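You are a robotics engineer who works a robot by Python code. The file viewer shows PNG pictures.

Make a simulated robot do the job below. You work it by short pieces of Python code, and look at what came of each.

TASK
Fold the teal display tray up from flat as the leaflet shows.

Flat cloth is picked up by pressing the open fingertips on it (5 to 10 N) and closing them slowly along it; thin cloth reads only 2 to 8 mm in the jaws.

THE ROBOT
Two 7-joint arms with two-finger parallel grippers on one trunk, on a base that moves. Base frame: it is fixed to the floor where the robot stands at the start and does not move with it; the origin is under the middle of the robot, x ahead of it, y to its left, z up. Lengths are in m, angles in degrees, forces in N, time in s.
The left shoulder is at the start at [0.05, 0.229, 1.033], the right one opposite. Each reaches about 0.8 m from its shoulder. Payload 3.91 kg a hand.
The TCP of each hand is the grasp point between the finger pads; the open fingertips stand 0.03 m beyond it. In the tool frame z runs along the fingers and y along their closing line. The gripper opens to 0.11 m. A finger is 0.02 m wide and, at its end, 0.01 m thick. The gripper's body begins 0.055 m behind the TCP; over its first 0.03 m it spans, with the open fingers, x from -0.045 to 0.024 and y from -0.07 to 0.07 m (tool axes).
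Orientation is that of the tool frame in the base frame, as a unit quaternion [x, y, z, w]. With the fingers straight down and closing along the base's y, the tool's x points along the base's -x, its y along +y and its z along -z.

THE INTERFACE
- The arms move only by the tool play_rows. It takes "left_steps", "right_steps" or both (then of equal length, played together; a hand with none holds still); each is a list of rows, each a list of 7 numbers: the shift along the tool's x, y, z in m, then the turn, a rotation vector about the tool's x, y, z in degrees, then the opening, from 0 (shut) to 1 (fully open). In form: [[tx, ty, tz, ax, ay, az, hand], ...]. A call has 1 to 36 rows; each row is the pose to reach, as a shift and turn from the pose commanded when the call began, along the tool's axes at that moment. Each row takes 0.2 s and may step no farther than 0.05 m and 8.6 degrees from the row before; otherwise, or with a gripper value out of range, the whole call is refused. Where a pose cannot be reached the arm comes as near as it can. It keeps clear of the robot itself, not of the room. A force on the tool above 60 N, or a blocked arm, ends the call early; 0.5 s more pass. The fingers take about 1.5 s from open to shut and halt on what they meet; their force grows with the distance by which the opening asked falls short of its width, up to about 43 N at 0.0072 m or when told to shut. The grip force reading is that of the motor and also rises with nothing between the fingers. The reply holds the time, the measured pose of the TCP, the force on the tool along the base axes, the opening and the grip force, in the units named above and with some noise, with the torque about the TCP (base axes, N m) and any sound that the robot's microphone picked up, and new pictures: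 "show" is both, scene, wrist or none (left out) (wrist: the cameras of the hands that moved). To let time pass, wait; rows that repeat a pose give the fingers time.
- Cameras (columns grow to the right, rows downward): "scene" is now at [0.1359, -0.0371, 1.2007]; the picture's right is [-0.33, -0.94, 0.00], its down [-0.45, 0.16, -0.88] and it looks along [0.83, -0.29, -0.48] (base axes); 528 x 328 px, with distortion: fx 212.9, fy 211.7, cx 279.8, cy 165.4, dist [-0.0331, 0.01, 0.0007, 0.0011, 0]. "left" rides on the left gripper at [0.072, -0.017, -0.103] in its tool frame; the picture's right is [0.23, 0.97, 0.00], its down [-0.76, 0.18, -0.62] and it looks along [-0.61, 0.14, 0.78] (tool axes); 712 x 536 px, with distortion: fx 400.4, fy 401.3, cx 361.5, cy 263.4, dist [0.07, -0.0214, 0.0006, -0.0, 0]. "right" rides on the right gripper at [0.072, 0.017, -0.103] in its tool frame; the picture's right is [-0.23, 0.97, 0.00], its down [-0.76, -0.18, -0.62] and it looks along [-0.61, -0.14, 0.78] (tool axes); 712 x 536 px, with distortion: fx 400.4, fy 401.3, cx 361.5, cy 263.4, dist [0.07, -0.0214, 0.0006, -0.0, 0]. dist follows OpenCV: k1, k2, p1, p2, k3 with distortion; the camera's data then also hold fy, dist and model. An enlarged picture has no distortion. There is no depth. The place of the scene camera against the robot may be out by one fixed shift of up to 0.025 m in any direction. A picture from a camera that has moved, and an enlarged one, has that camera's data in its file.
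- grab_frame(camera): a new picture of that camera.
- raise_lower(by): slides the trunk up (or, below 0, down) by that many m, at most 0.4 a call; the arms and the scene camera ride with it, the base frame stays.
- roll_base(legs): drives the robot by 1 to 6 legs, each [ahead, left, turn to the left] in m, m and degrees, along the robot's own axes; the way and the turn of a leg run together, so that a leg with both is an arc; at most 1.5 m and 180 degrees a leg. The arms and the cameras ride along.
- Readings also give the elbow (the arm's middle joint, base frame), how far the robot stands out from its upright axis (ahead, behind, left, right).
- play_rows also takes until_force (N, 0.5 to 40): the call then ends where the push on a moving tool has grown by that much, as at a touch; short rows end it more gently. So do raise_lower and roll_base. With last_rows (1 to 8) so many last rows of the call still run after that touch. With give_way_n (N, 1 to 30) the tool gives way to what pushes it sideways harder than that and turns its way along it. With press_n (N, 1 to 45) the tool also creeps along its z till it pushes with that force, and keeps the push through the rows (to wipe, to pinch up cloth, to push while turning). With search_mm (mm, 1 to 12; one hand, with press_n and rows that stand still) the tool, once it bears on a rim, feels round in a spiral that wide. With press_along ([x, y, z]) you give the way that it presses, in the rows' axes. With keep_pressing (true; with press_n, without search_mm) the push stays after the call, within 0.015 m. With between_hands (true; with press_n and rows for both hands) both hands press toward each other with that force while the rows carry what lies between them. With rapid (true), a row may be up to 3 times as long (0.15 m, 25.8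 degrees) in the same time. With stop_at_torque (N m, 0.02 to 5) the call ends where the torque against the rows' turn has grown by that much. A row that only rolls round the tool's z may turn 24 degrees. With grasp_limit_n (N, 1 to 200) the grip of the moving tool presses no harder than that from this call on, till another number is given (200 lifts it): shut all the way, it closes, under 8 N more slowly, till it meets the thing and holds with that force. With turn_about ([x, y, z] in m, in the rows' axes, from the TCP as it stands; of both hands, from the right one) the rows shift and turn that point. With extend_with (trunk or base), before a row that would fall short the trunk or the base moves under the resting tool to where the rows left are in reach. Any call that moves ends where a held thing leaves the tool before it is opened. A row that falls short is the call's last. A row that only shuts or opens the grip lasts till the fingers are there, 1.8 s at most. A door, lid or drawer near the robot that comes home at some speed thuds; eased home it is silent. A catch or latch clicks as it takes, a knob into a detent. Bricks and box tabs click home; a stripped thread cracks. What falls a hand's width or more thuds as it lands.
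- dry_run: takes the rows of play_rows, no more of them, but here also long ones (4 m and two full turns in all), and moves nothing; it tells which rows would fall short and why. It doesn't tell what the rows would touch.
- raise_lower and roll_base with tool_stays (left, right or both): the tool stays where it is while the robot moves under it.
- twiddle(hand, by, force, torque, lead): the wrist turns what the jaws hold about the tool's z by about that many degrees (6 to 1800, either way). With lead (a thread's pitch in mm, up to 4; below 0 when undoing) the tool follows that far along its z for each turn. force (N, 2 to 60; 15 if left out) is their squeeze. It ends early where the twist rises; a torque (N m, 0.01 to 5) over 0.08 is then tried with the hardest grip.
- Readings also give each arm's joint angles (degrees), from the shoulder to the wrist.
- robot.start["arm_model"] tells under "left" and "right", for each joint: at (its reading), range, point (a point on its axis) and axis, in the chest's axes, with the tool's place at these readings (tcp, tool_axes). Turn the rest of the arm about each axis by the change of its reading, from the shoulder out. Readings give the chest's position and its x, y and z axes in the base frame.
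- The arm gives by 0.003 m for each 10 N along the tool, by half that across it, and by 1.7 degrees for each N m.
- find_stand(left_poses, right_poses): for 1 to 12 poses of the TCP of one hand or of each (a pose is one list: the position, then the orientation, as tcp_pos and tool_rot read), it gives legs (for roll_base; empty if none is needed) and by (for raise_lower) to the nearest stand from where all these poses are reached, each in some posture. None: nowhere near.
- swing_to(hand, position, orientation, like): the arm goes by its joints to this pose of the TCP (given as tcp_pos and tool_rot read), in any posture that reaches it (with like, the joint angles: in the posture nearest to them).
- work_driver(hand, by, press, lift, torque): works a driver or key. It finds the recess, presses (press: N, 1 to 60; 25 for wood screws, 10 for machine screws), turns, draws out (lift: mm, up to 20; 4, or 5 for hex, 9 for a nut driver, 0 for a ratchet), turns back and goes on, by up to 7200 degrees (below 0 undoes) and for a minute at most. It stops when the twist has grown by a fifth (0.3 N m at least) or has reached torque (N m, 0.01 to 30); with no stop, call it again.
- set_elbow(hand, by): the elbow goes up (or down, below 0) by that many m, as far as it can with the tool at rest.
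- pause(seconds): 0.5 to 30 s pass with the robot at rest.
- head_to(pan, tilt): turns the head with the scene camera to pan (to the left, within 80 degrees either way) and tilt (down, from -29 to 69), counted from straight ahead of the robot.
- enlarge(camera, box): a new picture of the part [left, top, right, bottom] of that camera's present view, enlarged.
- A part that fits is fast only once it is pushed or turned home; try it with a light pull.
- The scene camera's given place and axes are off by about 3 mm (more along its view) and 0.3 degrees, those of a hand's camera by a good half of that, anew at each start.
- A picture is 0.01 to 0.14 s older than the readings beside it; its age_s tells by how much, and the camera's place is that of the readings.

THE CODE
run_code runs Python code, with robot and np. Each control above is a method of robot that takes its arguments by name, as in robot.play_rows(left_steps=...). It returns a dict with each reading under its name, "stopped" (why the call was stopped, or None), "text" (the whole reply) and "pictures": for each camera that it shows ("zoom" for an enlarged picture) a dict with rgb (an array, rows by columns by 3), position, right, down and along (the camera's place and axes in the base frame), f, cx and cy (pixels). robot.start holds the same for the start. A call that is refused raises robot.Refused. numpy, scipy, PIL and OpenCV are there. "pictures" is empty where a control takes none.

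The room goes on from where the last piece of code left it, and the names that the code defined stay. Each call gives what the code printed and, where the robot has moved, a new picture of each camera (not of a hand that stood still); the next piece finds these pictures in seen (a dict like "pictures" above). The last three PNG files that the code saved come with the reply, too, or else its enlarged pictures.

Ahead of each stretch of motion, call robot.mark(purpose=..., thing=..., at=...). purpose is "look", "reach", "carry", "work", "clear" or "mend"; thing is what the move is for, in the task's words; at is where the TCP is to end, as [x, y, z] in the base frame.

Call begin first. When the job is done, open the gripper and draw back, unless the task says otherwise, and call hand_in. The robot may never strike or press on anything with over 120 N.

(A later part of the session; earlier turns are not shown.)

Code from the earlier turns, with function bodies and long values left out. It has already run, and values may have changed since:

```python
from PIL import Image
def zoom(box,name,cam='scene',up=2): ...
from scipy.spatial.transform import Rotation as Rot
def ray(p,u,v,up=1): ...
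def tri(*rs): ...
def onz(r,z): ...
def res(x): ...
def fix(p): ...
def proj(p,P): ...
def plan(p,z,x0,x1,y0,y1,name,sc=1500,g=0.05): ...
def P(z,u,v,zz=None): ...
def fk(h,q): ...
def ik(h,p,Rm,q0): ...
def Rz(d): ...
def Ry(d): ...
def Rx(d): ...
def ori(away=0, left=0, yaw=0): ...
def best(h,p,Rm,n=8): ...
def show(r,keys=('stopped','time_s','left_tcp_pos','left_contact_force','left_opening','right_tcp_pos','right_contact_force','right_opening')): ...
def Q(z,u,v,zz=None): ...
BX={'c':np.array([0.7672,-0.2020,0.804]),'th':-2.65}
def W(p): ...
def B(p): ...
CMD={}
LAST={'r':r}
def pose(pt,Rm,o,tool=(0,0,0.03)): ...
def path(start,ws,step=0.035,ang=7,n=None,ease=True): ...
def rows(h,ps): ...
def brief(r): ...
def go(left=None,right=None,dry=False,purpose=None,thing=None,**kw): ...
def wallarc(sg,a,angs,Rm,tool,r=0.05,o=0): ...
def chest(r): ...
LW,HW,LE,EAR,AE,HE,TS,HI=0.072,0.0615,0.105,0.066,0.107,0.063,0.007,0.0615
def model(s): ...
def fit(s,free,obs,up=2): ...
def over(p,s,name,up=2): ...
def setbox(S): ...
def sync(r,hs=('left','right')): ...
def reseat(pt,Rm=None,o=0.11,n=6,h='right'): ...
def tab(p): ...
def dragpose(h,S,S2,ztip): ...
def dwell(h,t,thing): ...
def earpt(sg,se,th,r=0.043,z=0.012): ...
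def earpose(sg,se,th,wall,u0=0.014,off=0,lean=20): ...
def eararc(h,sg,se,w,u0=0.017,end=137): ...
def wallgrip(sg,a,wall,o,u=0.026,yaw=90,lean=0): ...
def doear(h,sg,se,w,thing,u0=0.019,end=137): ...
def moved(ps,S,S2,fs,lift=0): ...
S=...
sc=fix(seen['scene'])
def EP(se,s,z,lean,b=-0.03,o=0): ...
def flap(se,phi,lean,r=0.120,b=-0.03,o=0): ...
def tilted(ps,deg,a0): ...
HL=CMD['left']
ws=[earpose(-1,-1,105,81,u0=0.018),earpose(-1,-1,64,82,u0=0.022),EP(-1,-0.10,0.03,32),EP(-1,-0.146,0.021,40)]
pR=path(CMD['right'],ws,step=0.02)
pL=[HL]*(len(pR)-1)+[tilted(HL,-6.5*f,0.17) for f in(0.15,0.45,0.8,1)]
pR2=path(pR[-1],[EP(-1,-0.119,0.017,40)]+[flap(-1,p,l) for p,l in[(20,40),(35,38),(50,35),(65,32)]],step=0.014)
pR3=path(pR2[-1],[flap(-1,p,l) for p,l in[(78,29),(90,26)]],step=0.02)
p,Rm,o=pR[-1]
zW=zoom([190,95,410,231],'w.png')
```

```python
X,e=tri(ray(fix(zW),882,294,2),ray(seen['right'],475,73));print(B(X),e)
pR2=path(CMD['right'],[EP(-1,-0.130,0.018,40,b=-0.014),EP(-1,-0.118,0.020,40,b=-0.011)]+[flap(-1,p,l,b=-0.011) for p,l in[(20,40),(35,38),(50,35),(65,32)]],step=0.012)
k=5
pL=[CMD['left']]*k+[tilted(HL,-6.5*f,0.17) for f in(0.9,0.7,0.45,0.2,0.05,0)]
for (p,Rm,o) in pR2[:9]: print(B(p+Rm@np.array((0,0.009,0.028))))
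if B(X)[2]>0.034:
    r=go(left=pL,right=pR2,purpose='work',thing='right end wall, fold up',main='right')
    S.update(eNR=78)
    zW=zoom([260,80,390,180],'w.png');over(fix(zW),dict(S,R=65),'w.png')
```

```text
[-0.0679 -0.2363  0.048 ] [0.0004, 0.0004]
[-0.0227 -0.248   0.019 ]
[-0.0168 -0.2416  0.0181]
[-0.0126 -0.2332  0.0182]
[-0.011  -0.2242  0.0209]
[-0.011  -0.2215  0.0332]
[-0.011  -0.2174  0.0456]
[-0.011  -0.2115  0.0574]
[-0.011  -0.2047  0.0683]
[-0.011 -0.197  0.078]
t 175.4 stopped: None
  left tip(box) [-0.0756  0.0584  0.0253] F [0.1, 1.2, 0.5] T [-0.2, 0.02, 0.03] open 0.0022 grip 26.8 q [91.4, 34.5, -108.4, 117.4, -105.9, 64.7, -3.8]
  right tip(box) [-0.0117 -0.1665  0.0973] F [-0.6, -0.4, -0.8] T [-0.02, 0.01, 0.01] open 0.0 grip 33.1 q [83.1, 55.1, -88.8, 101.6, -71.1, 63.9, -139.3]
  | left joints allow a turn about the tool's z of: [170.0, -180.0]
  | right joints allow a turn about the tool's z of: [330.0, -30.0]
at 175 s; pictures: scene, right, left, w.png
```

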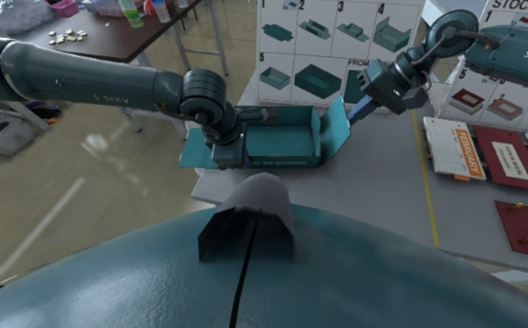

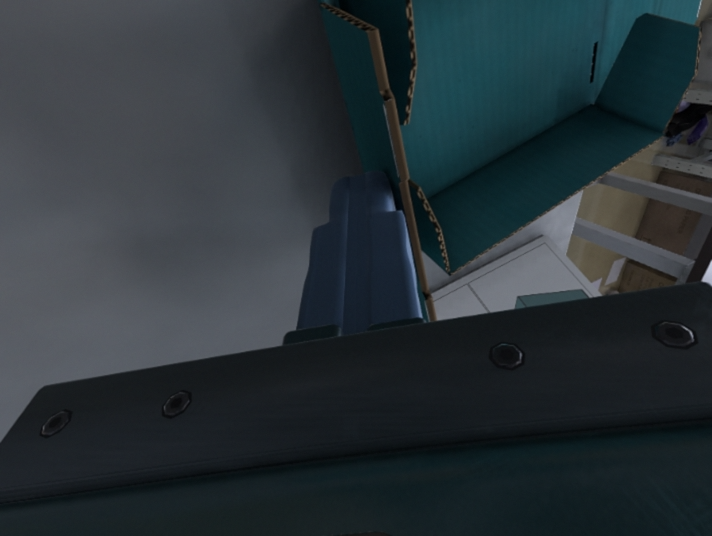

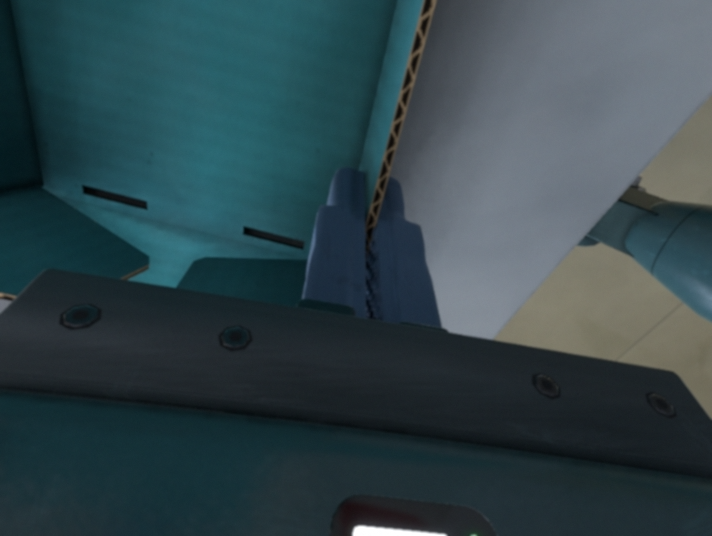

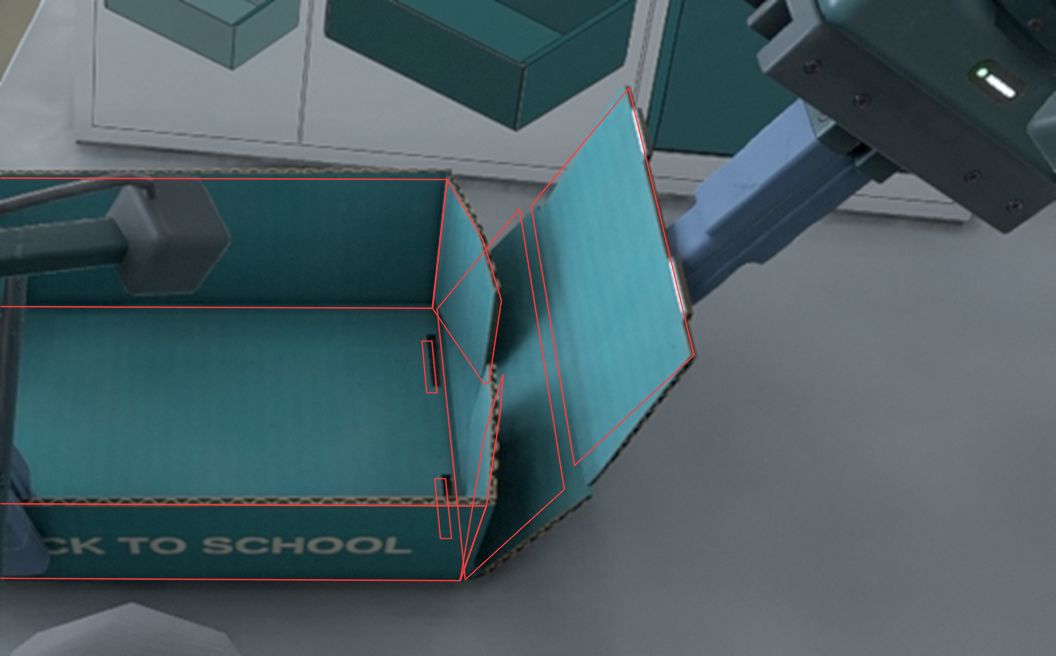

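```python
S5=fit(dict(S,R=55,tR=8,iR=8),['x','y','F','R','iR'],[(fix(zW),{'slotFRoo':(436,335),'slotNRio':(450,475),'wallFR':(451,176),'innerNR':(692,353),'innerFR':(627,87),'end1NR':(587,496)})])
S.update(x=S5['x'],y=S5['y']);setbox(S)
pR3=path(CMD['right'],[flap(-1,p,l,r=rr,b=-0.011) for p,l,rr in[(78,29,0.119),(90,26,0.118),(100,24,0.1165)]],step=0.005,ease=False)
r=go(right=pR3,until_force=4,purpose='work',thing='right end wall, fold up')
zW=zoom([260,70,390,170],'w.png');over(fix(zW),dict(S,R=90,tR=10,iR=10),'w.png')
```

```text
{'x': 0.8183, 'y': -0.1996, 'F': 76.7609, 'R': 56.7637, 'iR': 9.9529} rms mm 0.42
t 178.9 stopped: None
  left tip(box) [-0.0772  0.0606  0.025 ] F [0.5, 1.4, 0.6] T [0.01, -0.08, 0.09] open 0.0022 grip 26.8 q [91.2, 34.3, -108.6, 117.3, -106.2, 64.8, -3.6]
  right tip(box) [-0.0112 -0.098   0.1043] F [0.3, -1.4, 1.0] T [0.01, 0.05, 0.01] open 0.0 grip 33.2 q [88.7, 41.9, -92.3, 100.9, -78.6, 66.8, -123.6]
  | right joints allow a turn about the tool's z of: [320.0, -50.0]
at 179 s; pictures: scene, right, w.png
```

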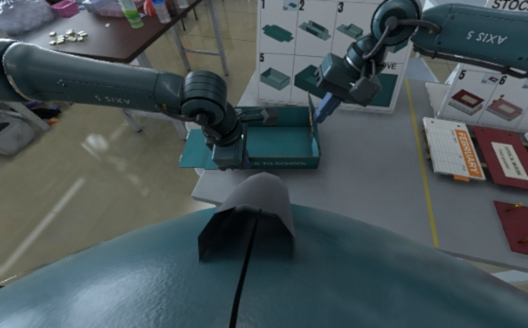

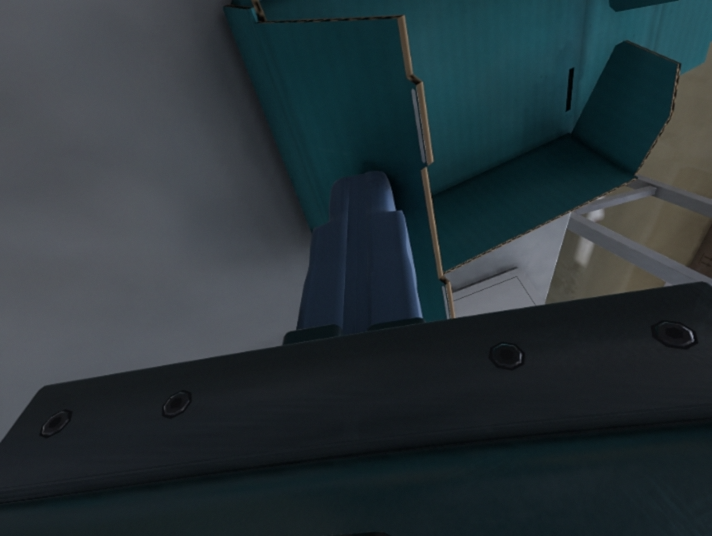

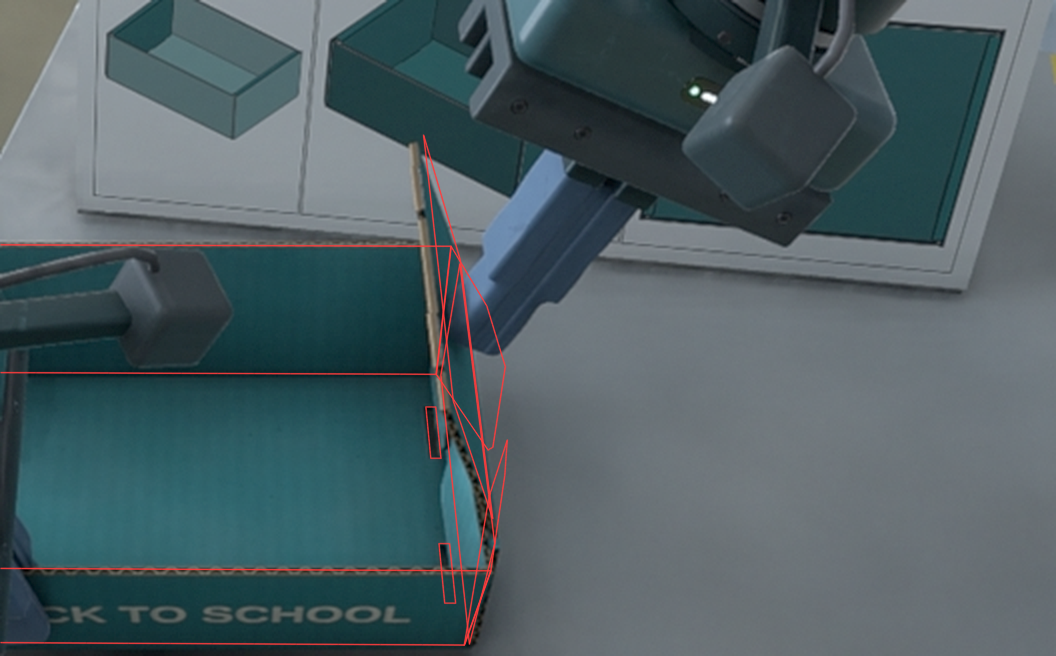

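```python
def zb(box,name,cam='scene',g=0.65):
    p=robot.enlarge(camera=cam,box=box)['pictures']['zoom']
    im=Image.fromarray(np.clip(255*(p['rgb']/255.)**g,0,255).astype(np.uint8));im.resize((im.width*2,im.height*2),Image.LANCZOS).save(name)
    return fix(p) if cam=='scene' else p
z1=zb([280,120,350,175],'a1.png');z2=zb([200,0,440,180],'a2.png','right')
```

```text
at 179 s; pictures: a1.png, a2.png
```

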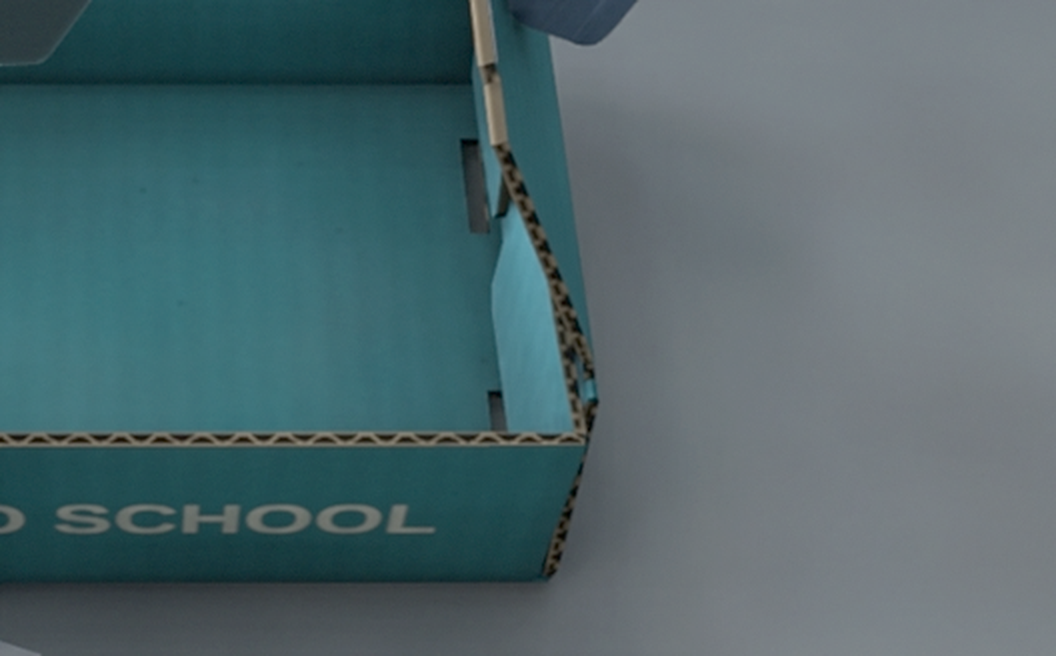

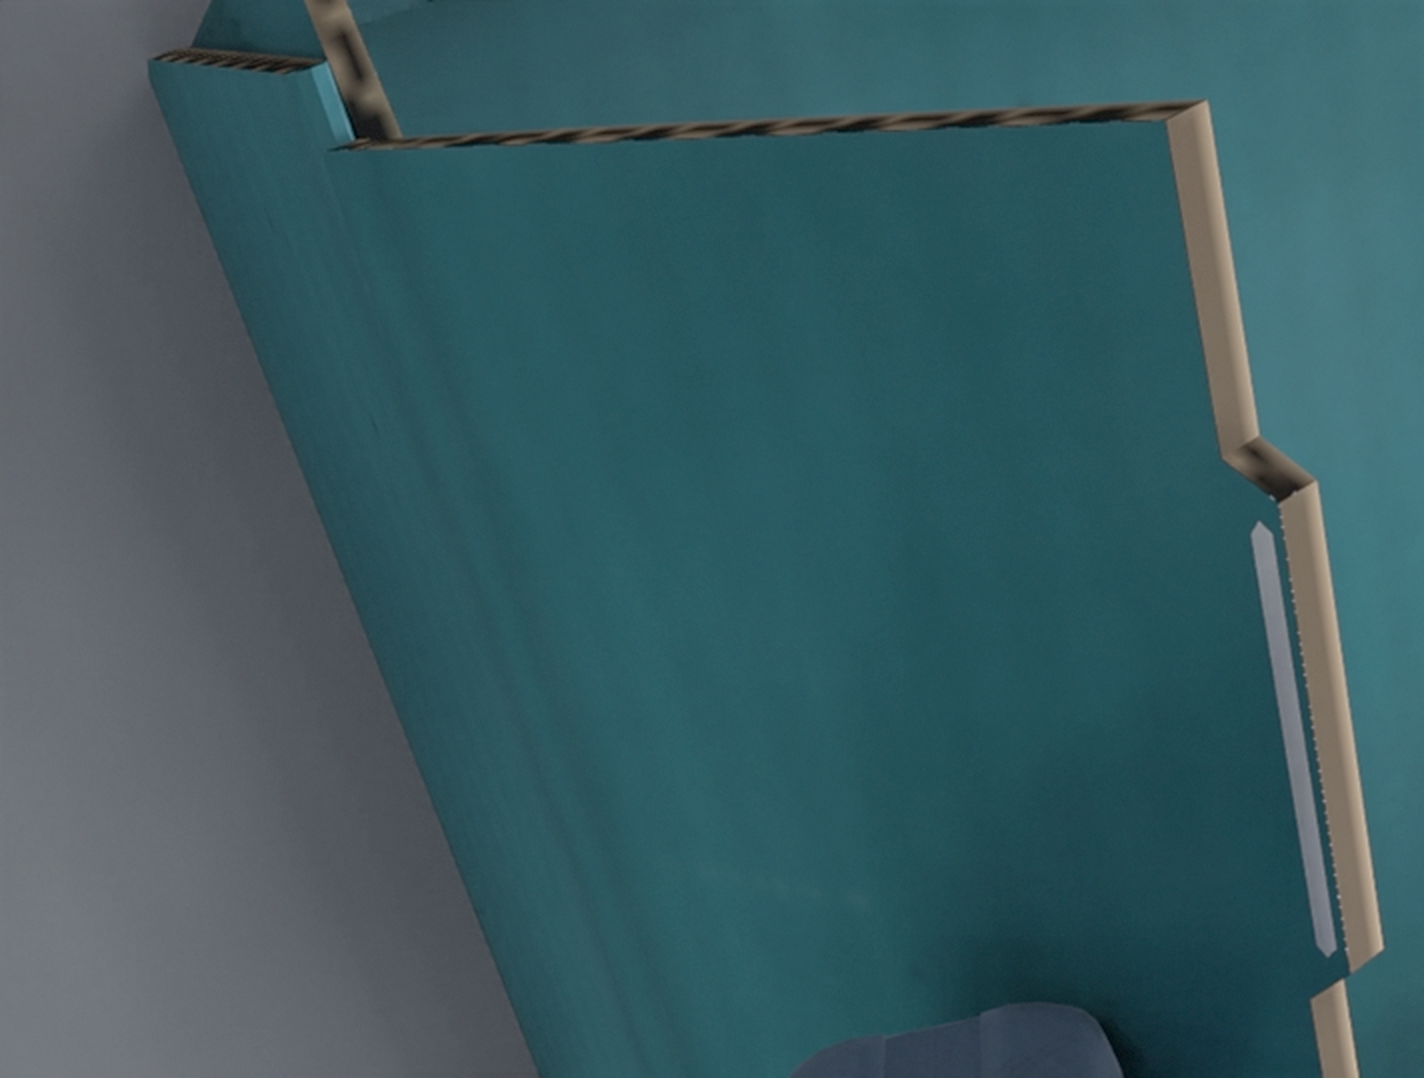

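```python
r=dwell('right',3,'right end wall, hold the crease')
def wallgrip(sg,a,wall,o,u=0.028,yaw=90,lean=0):
    w=np.radians(wall);uu=np.array([sg*np.cos(w),0,np.sin(w)])
    return pose(np.array([sg*0.072,a,-0.0015])+u*uu,ori(sg*(90-wall),lean,yaw),o)
ws=[flap(-1,80,26,b=-0.011),flap(-1,58,27,r=0.122,b=-0.011),pose((0.005,-0.178,0.135),ori(3,-21,-25),0.0),wallgrip(1,-0.10,82,0.025,u=0.125,yaw=-68,lean=-12),wallgrip(1,-0.066,79,0.034,u=0.072,yaw=-90,lean=-8),wallgrip(1,-0.06,79,0.03,yaw=-90,lean=-8)]
pR=path(CMD['right'],ws,step=0.02,ang=7.3)
d=robot.dry_run(right_steps=rows('right',pR));print(len(pR),d['text'])
for p,Rm,o in pR: print(B(p+0.03*Rm[:,2]),round(o,3))
```

```text
dwell 181.9 [0.2, -2.2, 1.4]
22 every row is in reach
[-0.011  -0.1096  0.1096] 0.0
[-0.011  -0.1232  0.1103] 0.0
[-0.011  -0.1372  0.1106] 0.0
[-0.011  -0.1552  0.1065] 0.0
[-0.011  -0.1738  0.0984] 0.0
[-0.011  -0.1806  0.0953] 0.0
[-0.009  -0.1807  0.1041] 0.0
[-0.0043 -0.18    0.1202] 0.0
[ 0.0021 -0.1787  0.1334] 0.0
[ 0.0111 -0.1755  0.1347] 0.003
[ 0.0278 -0.1652  0.1336] 0.007
[ 0.0485 -0.1497  0.1317] 0.012
[ 0.0683 -0.132   0.1293] 0.016
[ 0.0831 -0.1152  0.1263] 0.02
[ 0.0893 -0.1017  0.1228] 0.024
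[ 0.089  -0.0905  0.1149] 0.027
[ 0.088  -0.0793  0.0993] 0.03
[ 0.0867 -0.0704  0.0821] 0.032
[ 0.0856 -0.0654  0.0671] 0.034
[ 0.0837 -0.0623  0.0534] 0.032
[ 0.0807 -0.0604  0.0398] 0.031
[ 0.0773 -0.06    0.026 ] 0.03
at 182 s; pictures: scene
```

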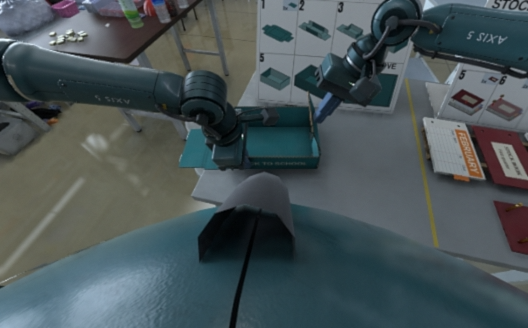

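```python
r=go(right=pR,purpose='reach',thing='far long wall, to hold the tray')
zW=zoom([230,80,390,180],'w.png');over(fix(zW),dict(S,R=45,tR=4,iR=4),'w.png')
```

```text
t 186.7 stopped: None
  left tip(box) [-0.0772  0.0606  0.0251] F [0.5, -0.4, -0.5] T [-0.05, -0.02, 0.01] open 0.0022 grip 26.6 q [91.1, 34.3, -108.6, 117.2, -106.3, 64.7, -3.7]
  right tip(box) [ 0.0778 -0.0621  0.02  ] F [-0.8, 0.2, -0.6] T [0.01, 0.06, -0.02] open 0.03 grip 0.1 q [86.1, 7.5, -104.4, 47.6, -69.5, 80.2, -51.7]
  | right joints allow a turn about the tool's z of: [230.0, -120.0]
at 187 s; pictures: scene, right, w.png
```

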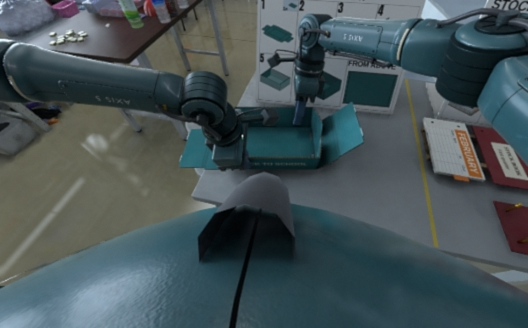

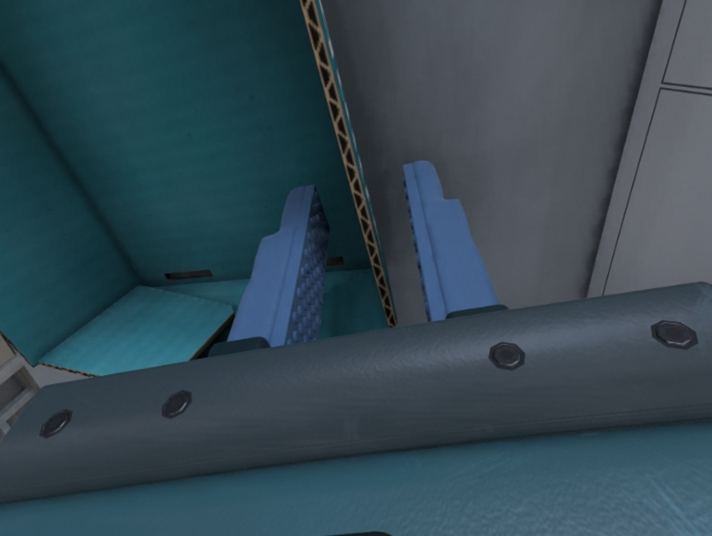

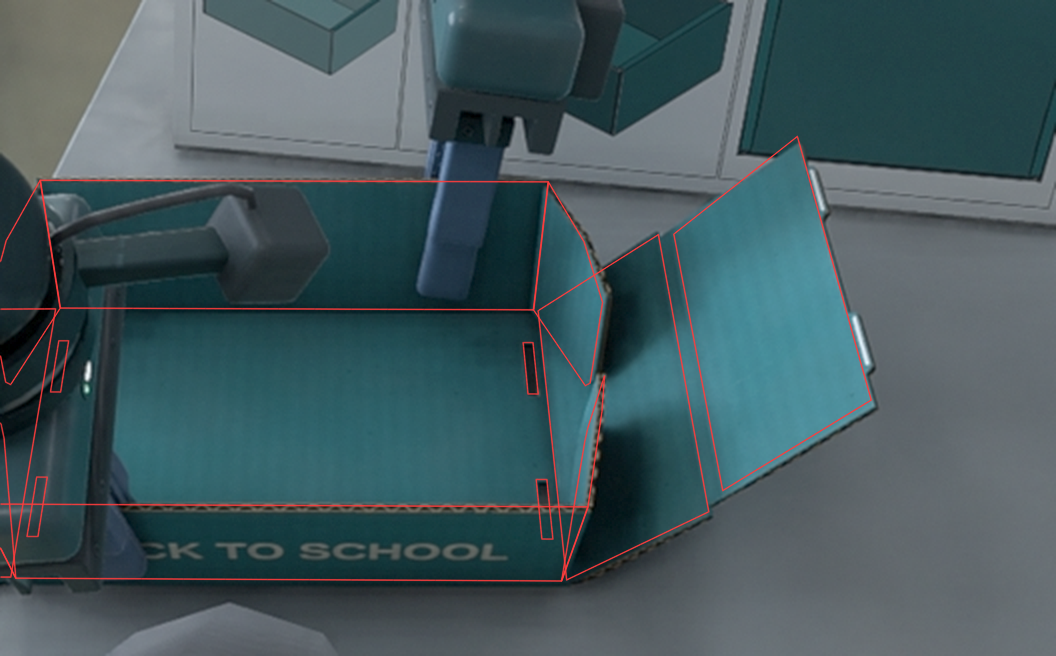

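```python
S.update(R=45,tR=3,iR=3)
sync(LAST['r'],['right']);CMD['right']=(CMD['right'][0],pR[-1][1],0.03)
r=go(left=[CMD['left'][:2]+(0.025,)],right=[CMD['right'][:2]+(0,)],grasp_limit_n=30,purpose='reach',thing='far long wall, pinch it to hold the tray',main='right')
ws=[wallgrip(-1,0.066,81,0.025,u=0.074,lean=8),pose((-0.06,0.13,0.088),ori(-5,18,62),0.01),pose((-0.015,0.235,0.045),ori(0,33,18),0),EP(1,-0.143,0.0,40,b=0.011),EP(1,-0.120,-0.022,40,b=0.011)]
pL=path(CMD['left'],ws,step=0.02,ang=7.3)
pL2=path(pL[-1],[flap(1,p,l,b=0.011) for p,l in[(0,40),(20,40),(35,38),(50,35),(65,32)]],step=0.014)
d=robot.dry_run(left_steps=rows('left',(pL+pL2)[:36]));print(len(pL),d['text'])
for p,Rm,o in pL: print(B(p+0.03*Rm[:,2]),round(o,3))
zW=zoom([170,95,390,231],'w.png');over(fix(zW),S,'w.png')
```

```text
t 188.0 stopped: None
  left tip(box) [-0.0774  0.0607  0.0251] F [0.3, 0.2, 0.2] T [0.01, 0.0, -0.02] open 0.0252 grip 0.0 q [91.1, 34.3, -108.6, 117.2, -106.3, 64.7, -3.7]
  right tip(box) [ 0.0761 -0.0629  0.0214] F [-0.2, -0.6, 2.6] T [-0.03, 0.06, -0.02] open 0.0023 grip 37.5 q [86.2, 7.5, -104.3, 47.4, -69.4, 80.4, -51.7]
  | left joints allow a turn about the tool's z of: [170.0, -180.0]
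  | right joints allow a turn about the tool's z of: [230.0, -120.0]
20 every row is in reach
[-0.0799  0.0627  0.0423] 0.025
[-0.0823  0.0635  0.0577] 0.025
[-0.0834  0.0652  0.0692] 0.025
[-0.0831  0.0687  0.0751] 0.023
[-0.0794  0.0795  0.0802] 0.02
[-0.0728  0.0967  0.0844] 0.016
[-0.0649  0.117   0.0872] 0.013
[-0.0578  0.1353  0.088 ] 0.01
[-0.0504  0.1544  0.0856] 0.008
[-0.0429  0.1747  0.0801] 0.006
[-0.0354  0.1947  0.0722] 0.004
[-0.0279  0.2126  0.0628] 0.003
[-0.0206  0.2268  0.0528] 0.001
[-0.0133  0.2367  0.0429] 0.0
[-0.0039  0.245   0.0295] 0.0
[0.0047 0.2516 0.0143] 0.0
[0.01   0.2552 0.0003] 0.0
[ 0.0111  0.2549 -0.0108] 0.0
[ 0.0116  0.2462 -0.0205] 0.0
[ 0.011   0.2326 -0.0293] 0.0
at 188 s; pictures: scene, right, left, w.png
```

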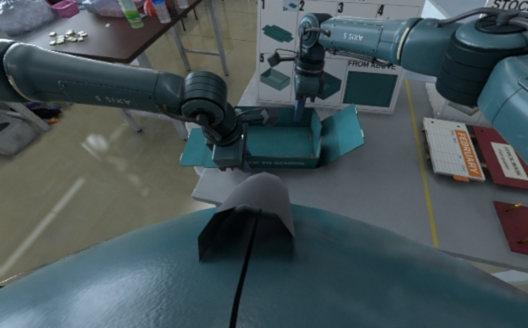

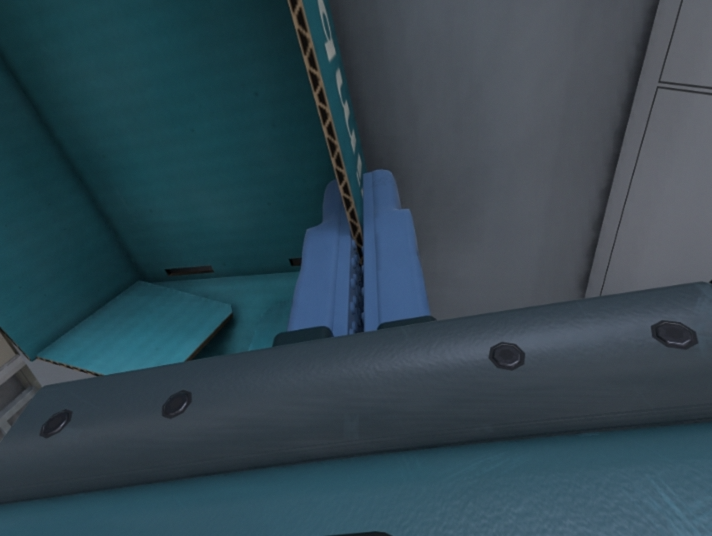

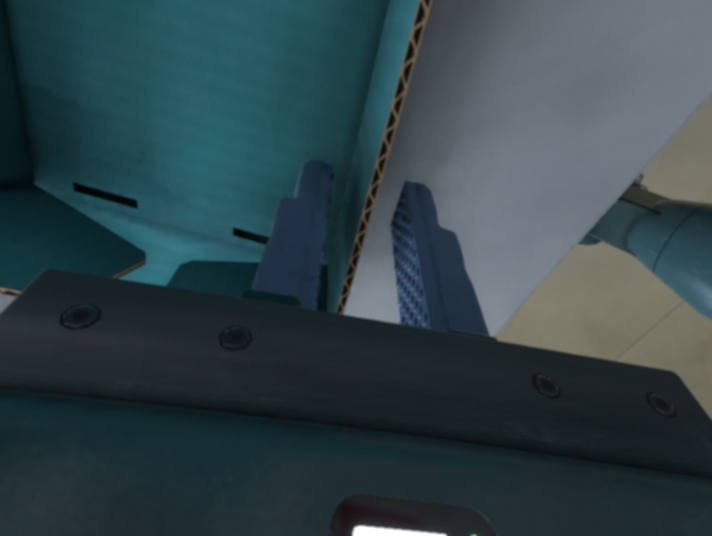

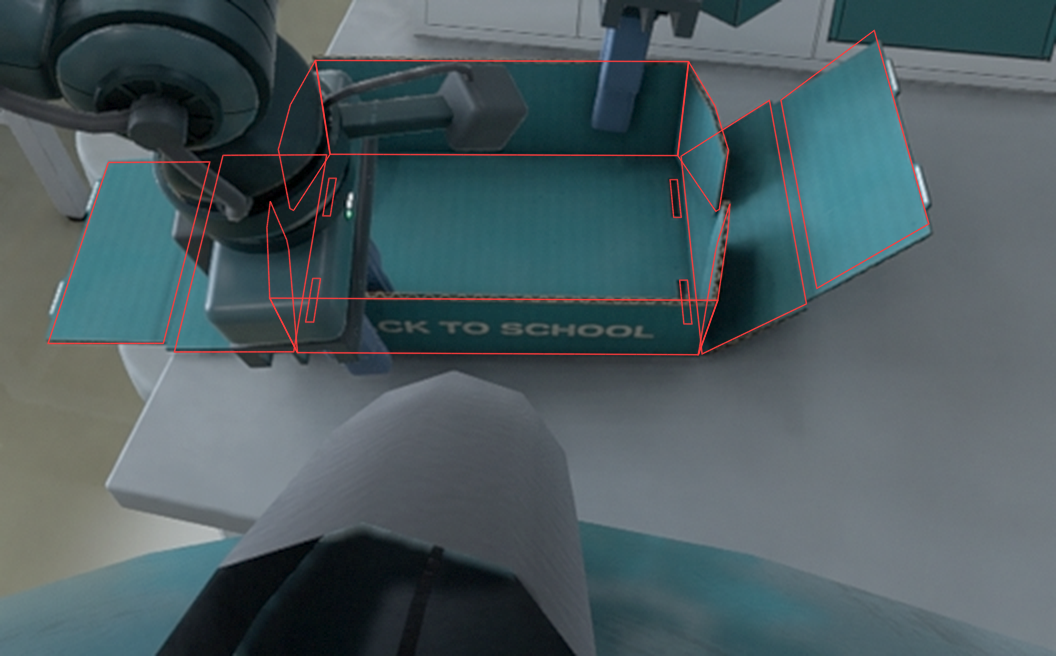

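```python
r=go(left=pL,purpose='reach',thing='left end wall of the tray')
if np.linalg.norm(r['left_contact_force'])<2.5:
    r=go(left=pL2,purpose='work',thing='left end wall, fold up')
zW=zoom([150,70,330,182],'w.png');over(fix(zW),dict(S,L=57,tL=9,iL=9),'w.png')
```

```text
t 192.7 stopped: None
  left tip(box) [ 0.0076  0.2324 -0.0314] F [0.3, 4.8, -1.0] T [0.0, -0.01, 0.04] open 0.0 grip 17.2 q [45.1, 52.2, -55.4, 77.2, -74.5, 71.6, -171.2]
  right tip(box) [ 0.0762 -0.0645  0.0219] F [-0.3, -2.6, 2.8] T [-0.14, 0.07, 0.1] open 0.0023 grip 26.8 q [86.4, 7.6, -104.3, 47.2, -69.4, 80.9, -52.1]
  | left joints allow a turn about the tool's z of: [0.0, -350.0]
at 193 s; pictures: scene, left, w.png
```

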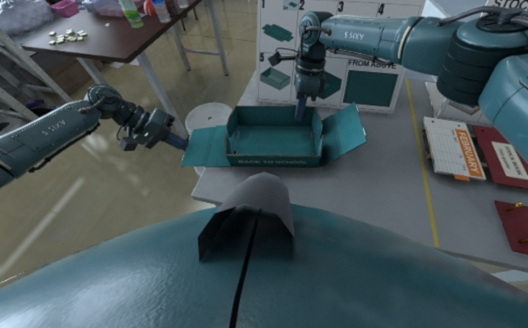

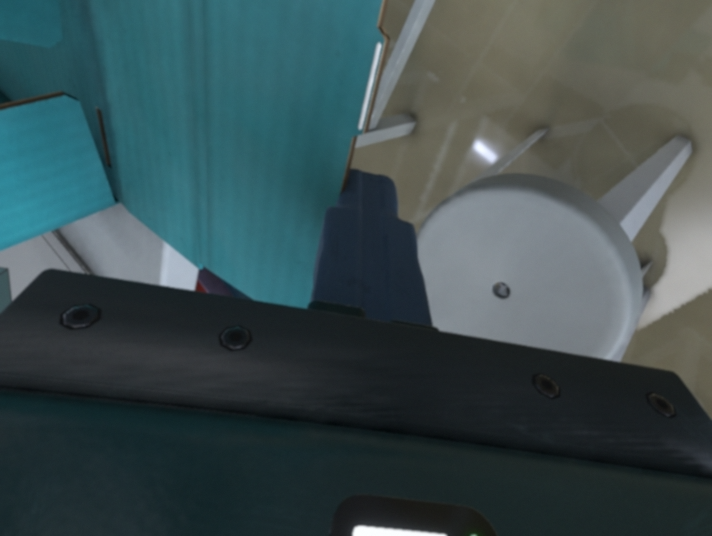

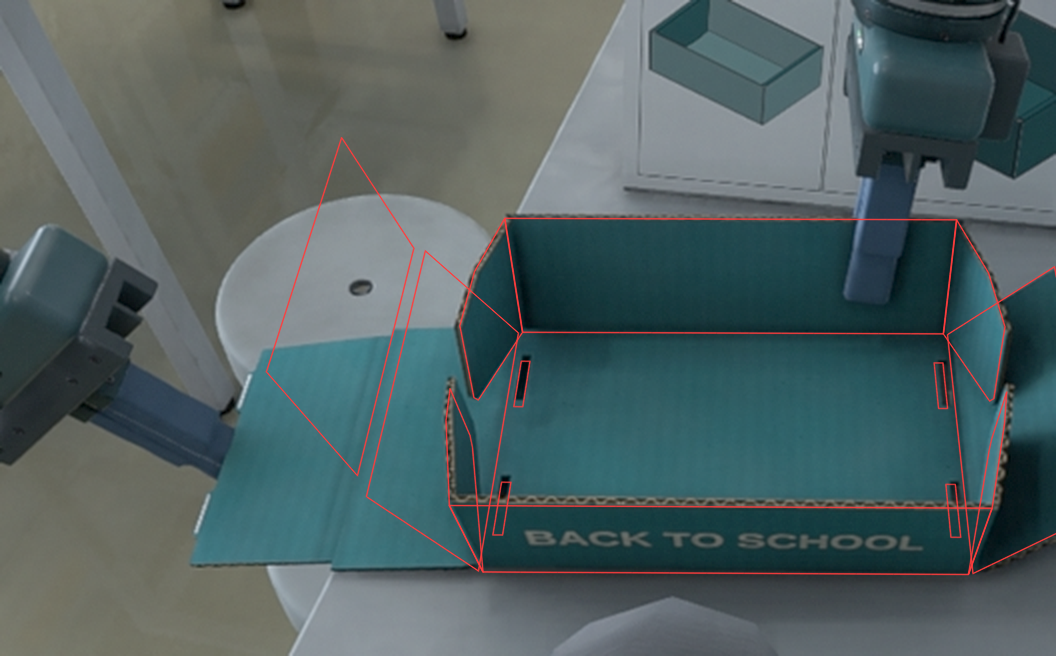

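```python
pL2=path(CMD['left'],[flap(1,p,l,r=rr,b=0.013) for p,l,rr in[(-5,39,0.1235),(8,38,0.1235),(22,38,0.122),(36,37,0.121),(50,35,0.120),(65,32,0.120)]],step=0.013)
r=go(left=pL2,purpose='work',thing='left end wall, fold up')
zW=zoom([150,70,330,182],'w.png');over(fix(zW),dict(S,L=57,tL=9,iL=9),'w.png')
```

```text
t 195.8 stopped: None
  left tip(box) [0.0118 0.1643 0.0994] F [-0.8, 0.3, -0.5] T [0.02, 0.02, 0.0] open 0.0 grip 16.7 q [61.2, 49.8, -56.6, 93.9, -82.3, 81.9, -142.6]
  right tip(box) [ 0.0773 -0.0645  0.0228] F [0.2, -1.2, 3.9] T [0.02, 0.06, 0.05] open 0.0023 grip 27.3 q [86.3, 7.6, -104.1, 47.3, -69.2, 80.7, -52.1]
  | left joints allow a turn about the tool's z of: [30.0, -320.0]
at 196 s; pictures: scene, left, w.png
```

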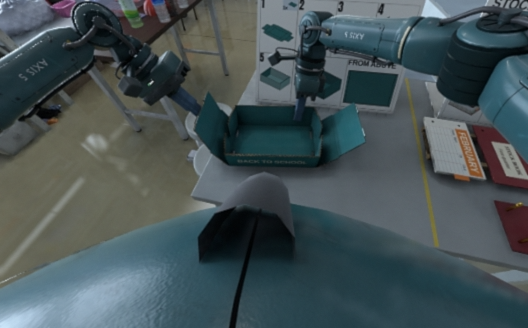

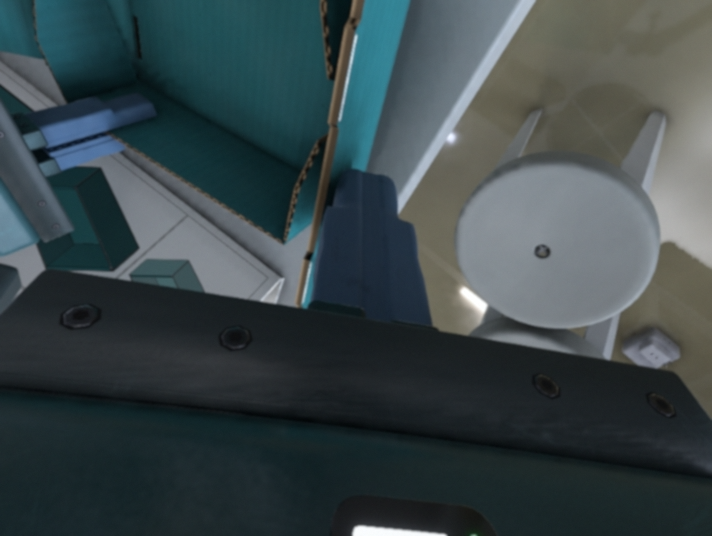

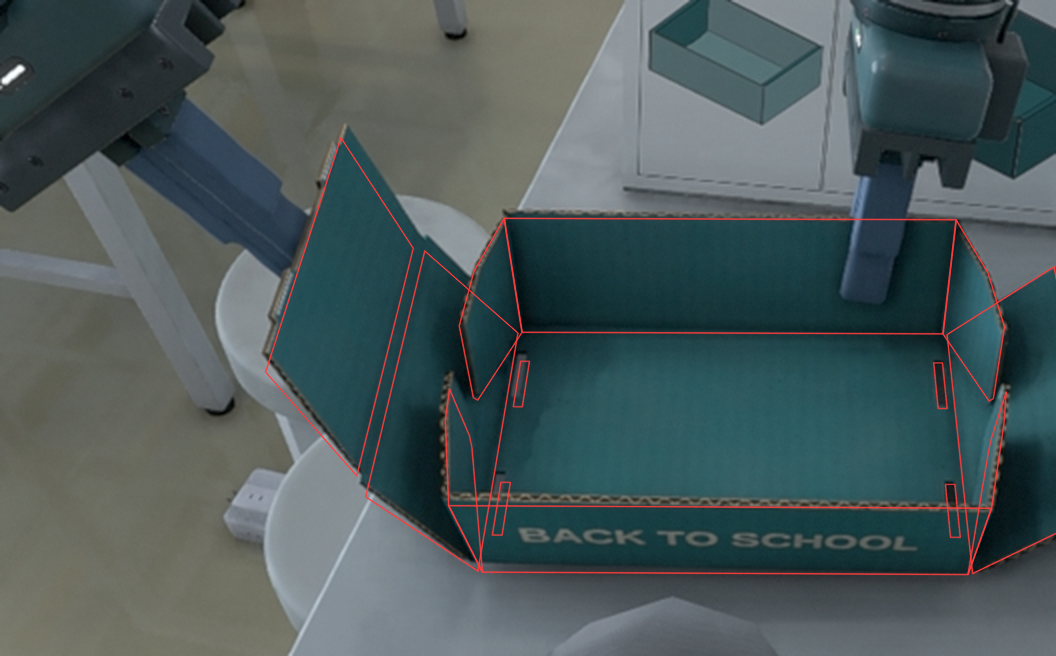

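```python
def roll(se,psi,lean,r=0.054,b=0.011,o=0):
    t=np.radians(psi);return EP(se,r*np.sin(t)-0.002*np.cos(t),0.0615+r*np.cos(t)+0.002*np.sin(t),lean,b,o)
pL3=path(CMD['left'],[flap(1,p,l,r=rr,b=0.011) for p,l,rr in[(78,29,0.118),(90,26,0.116),(100,23,0.1145)]]+[roll(1,35,20,0.053,b=0.008),roll(1,48,17,0.052,b=0.005)],step=0.005,ease=False)
r=go(left=pL3,until_force=5,purpose='work',thing='left end wall, fold up and start the inner wall over')
zW=zoom([180,70,340,170],'w.png');over(fix(zW),dict(S,L=90,tL=25,iL=25),'w.png')
```

```text
t 200.5 stopped: None
  left tip(box) [0.0038 0.075  0.0946] F [3.1, 0.7, 2.1] T [0.03, -0.09, 0.06] open 0.0 grip 17.0 q [69.8, 34.0, -66.6, 95.6, -96.4, 88.4, -122.6]
  right tip(box) [ 0.0773 -0.0631  0.0218] F [-1.0, -0.7, 2.8] T [-0.36, 0.13, 0.33] open 0.0024 grip 27.1 q [86.4, 7.3, -104.4, 47.1, -69.4, 81.1, -52.4]
  | left joints allow a turn about the tool's z of: [50.0, -300.0]
at 201 s; pictures: scene, left, w.png
```

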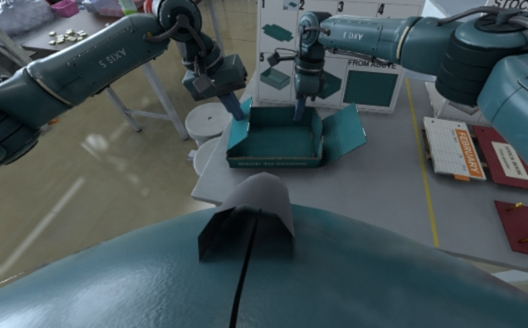

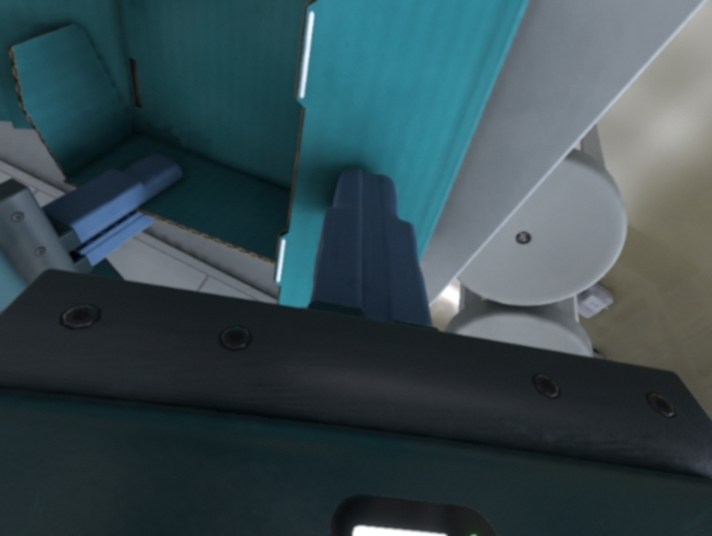

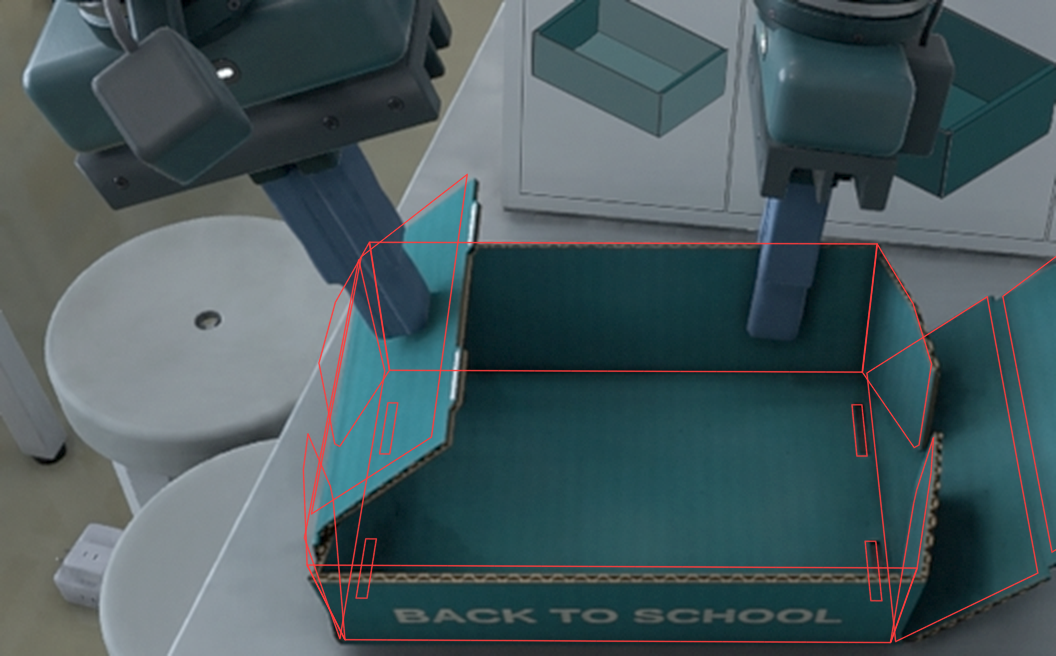

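```python
z1=zb([210,128,270,172],'a1.png')
S6=fit(dict(S,L=92,tL=25,iL=25),['x','y','th','N','L','iL'],[(fix(zW),{'innerNL':(450,444),'innerFL':(477,180),'wallNL':(308,576),'wallNR':(923,576),'slotFRoo':(862,404),'slotNRio':(876,540),'end1NL':(316,557)})])
```

```text
{'x': 0.8153, 'y': -0.1994, 'th': -8.9152, 'N': 79.8965, 'L': 93.884, 'iL': 20.9594} rms mm 0.87
at 201 s; pictures: a1.png
```

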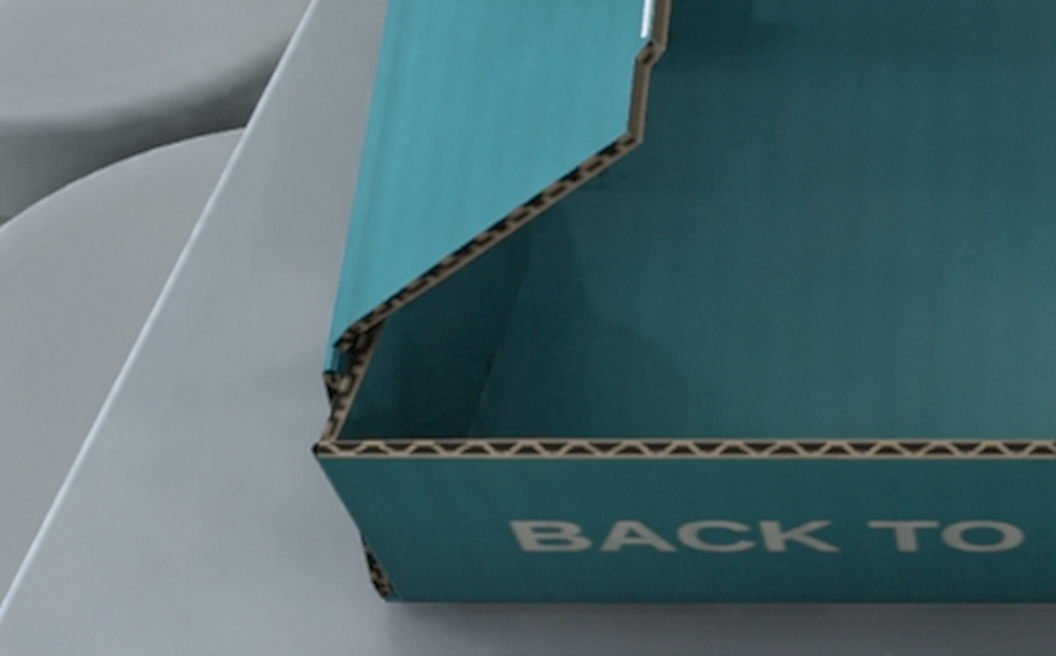

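```python
def over_pose(se,psi,lam,o=None,sO=None,r=0.044,b=0.0,dz=0):
    t=np.radians(psi);l=np.radians(lam);n=np.array([-np.cos(t),np.sin(t)])
    q=np.array([0,0.0615+dz])+0.0068*np.array([np.sin(t/2),np.cos(t/2)])+r*np.array([np.sin(t),np.cos(t)])+(0.0015+max(0,0.007*np.cos(t+l)))*n
    if o is None: o=(q[0]-sO)/np.cos(l)
    return pose((b,se*(AE-q[0]),q[1]),ori(0,se*lam),o,(0,-se*o/2,0.03))
def hinge(ps,sg,deg):
    ax=Rz(BX['th'])@np.array([0,-sg*1.,0]);d=Rot.from_rotvec(ax*np.radians(deg)).as_matrix();c=W((sg*0.072,0,-0.0015))
    return (c+d@(ps[0]-c),d@ps[1],ps[2])
HR=CMD['right']
ws=[over_pose(1,56,14,0.03,r=0.041,b=0.004),over_pose(1,63,12,0.06,r=0.042,b=0.003),over_pose(1,80,10,0.065,r=0.043,b=0.002),over_pose(1,97,8,sO=-0.011),over_pose(1,115,5,sO=-0.007),over_pose(1,133,2,sO=-0.004)]
pL=path(CMD['left'],ws[:2],n=7,ease=False)+path(ws[1],ws[2:],step=0.005,ease=False)
pR=[hinge(HR,1,5*min(1,(i+1)/8)) for i in range(len(pL))]
for p,Rm,o in pL: print(B(p+Rm@np.array([0,-o/2,0.03])),B(p+Rm@np.array([0,o/2,0.03])),round(o,4))
print(B(pR[-1][0])-B(HR[0]))
go(left=pL,right=pR,dry=True)
```

```text
[0.0047 0.0759 0.0939] [0.0047 0.0842 0.0915] 0.0086
[0.0044 0.0743 0.094 ] [0.0044 0.0908 0.0895] 0.0171
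[0.0041 0.0727 0.0938] [0.0041 0.0976 0.0874] 0.0257
[0.0039 0.0712 0.0934] [0.0039 0.1045 0.0853] 0.0343
[0.0036 0.0698 0.0925] [0.0036 0.1116 0.0828] 0.0429
[0.0033 0.0686 0.0911] [0.0033 0.1188 0.0799] 0.0514
[0.003  0.0675 0.0893] [0.003  0.1262 0.0768] 0.06
[0.0028 0.0653 0.0848] [0.0028 0.1257 0.0727] 0.0616
[0.0024 0.063  0.0803] [0.0024 0.1252 0.0686] 0.0633
[0.002  0.0606 0.0758] [0.002  0.1246 0.0645] 0.0649
[0.0013 0.0596 0.0712] [0.0013 0.1223 0.0609] 0.0635
[0.0004 0.0585 0.0665] [0.0004 0.1198 0.0572] 0.062
[-0.      0.0581  0.0618] [-0.      0.1179  0.0535] 0.0604
[-0.      0.0588  0.0565] [-0.      0.1161  0.0497] 0.0577
[-0.      0.0598  0.0512] [-0.      0.1146  0.0457] 0.0551
[0.     0.0618 0.0459] [0.     0.1135 0.0418] 0.0518
[0.     0.0646 0.0405] [0.     0.1121 0.0378] 0.0477
[-0.      0.0676  0.0353] [-0.      0.111   0.0338] 0.0435
[-0.0045 -0.      0.0008]
dry 18 every row is in reach
at 201 s; pictures: scene
```

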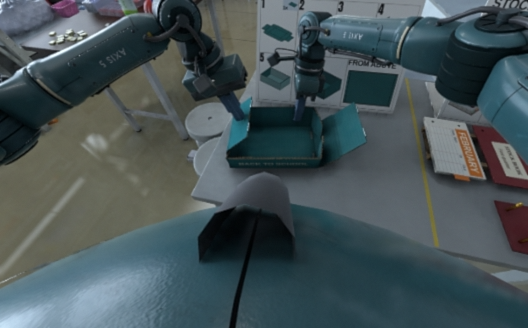

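```python
r=go(left=pL[:13],right=pR[:13],until_force=7,purpose='work',thing='left inner wall, roll over the ears')
zW=zoom([180,70,340,170],'w.png');over(fix(zW),dict(S,L=90,tL=48,iL=48,F=84),'w.png')
z1=zb([210,128,270,172],'a1.png')
```

```text
t 203.8 stopped: None
  left tip(box) [-0.0018  0.0854  0.058 ] F [1.5, 2.2, 4.5] T [-0.08, -0.04, 0.03] open 0.0603 grip 0.0 q [69.9, 31.9, -72.0, 95.0, -102.1, 91.1, -120.6]
  right tip(box) [ 0.0736 -0.0632  0.0223] F [-2.4, -1.5, -0.4] T [-0.46, 0.27, 0.21] open 0.0024 grip 26.7 q [88.2, 11.5, -105.6, 57.7, -73.1, 75.0, -46.2]
  | left joints allow a turn about the tool's z of: [50.0, -300.0]
  | right joints allow a turn about the tool's z of: [230.0, -120.0]
at 204 s; pictures: scene, right, left, w.png, a1.png
```

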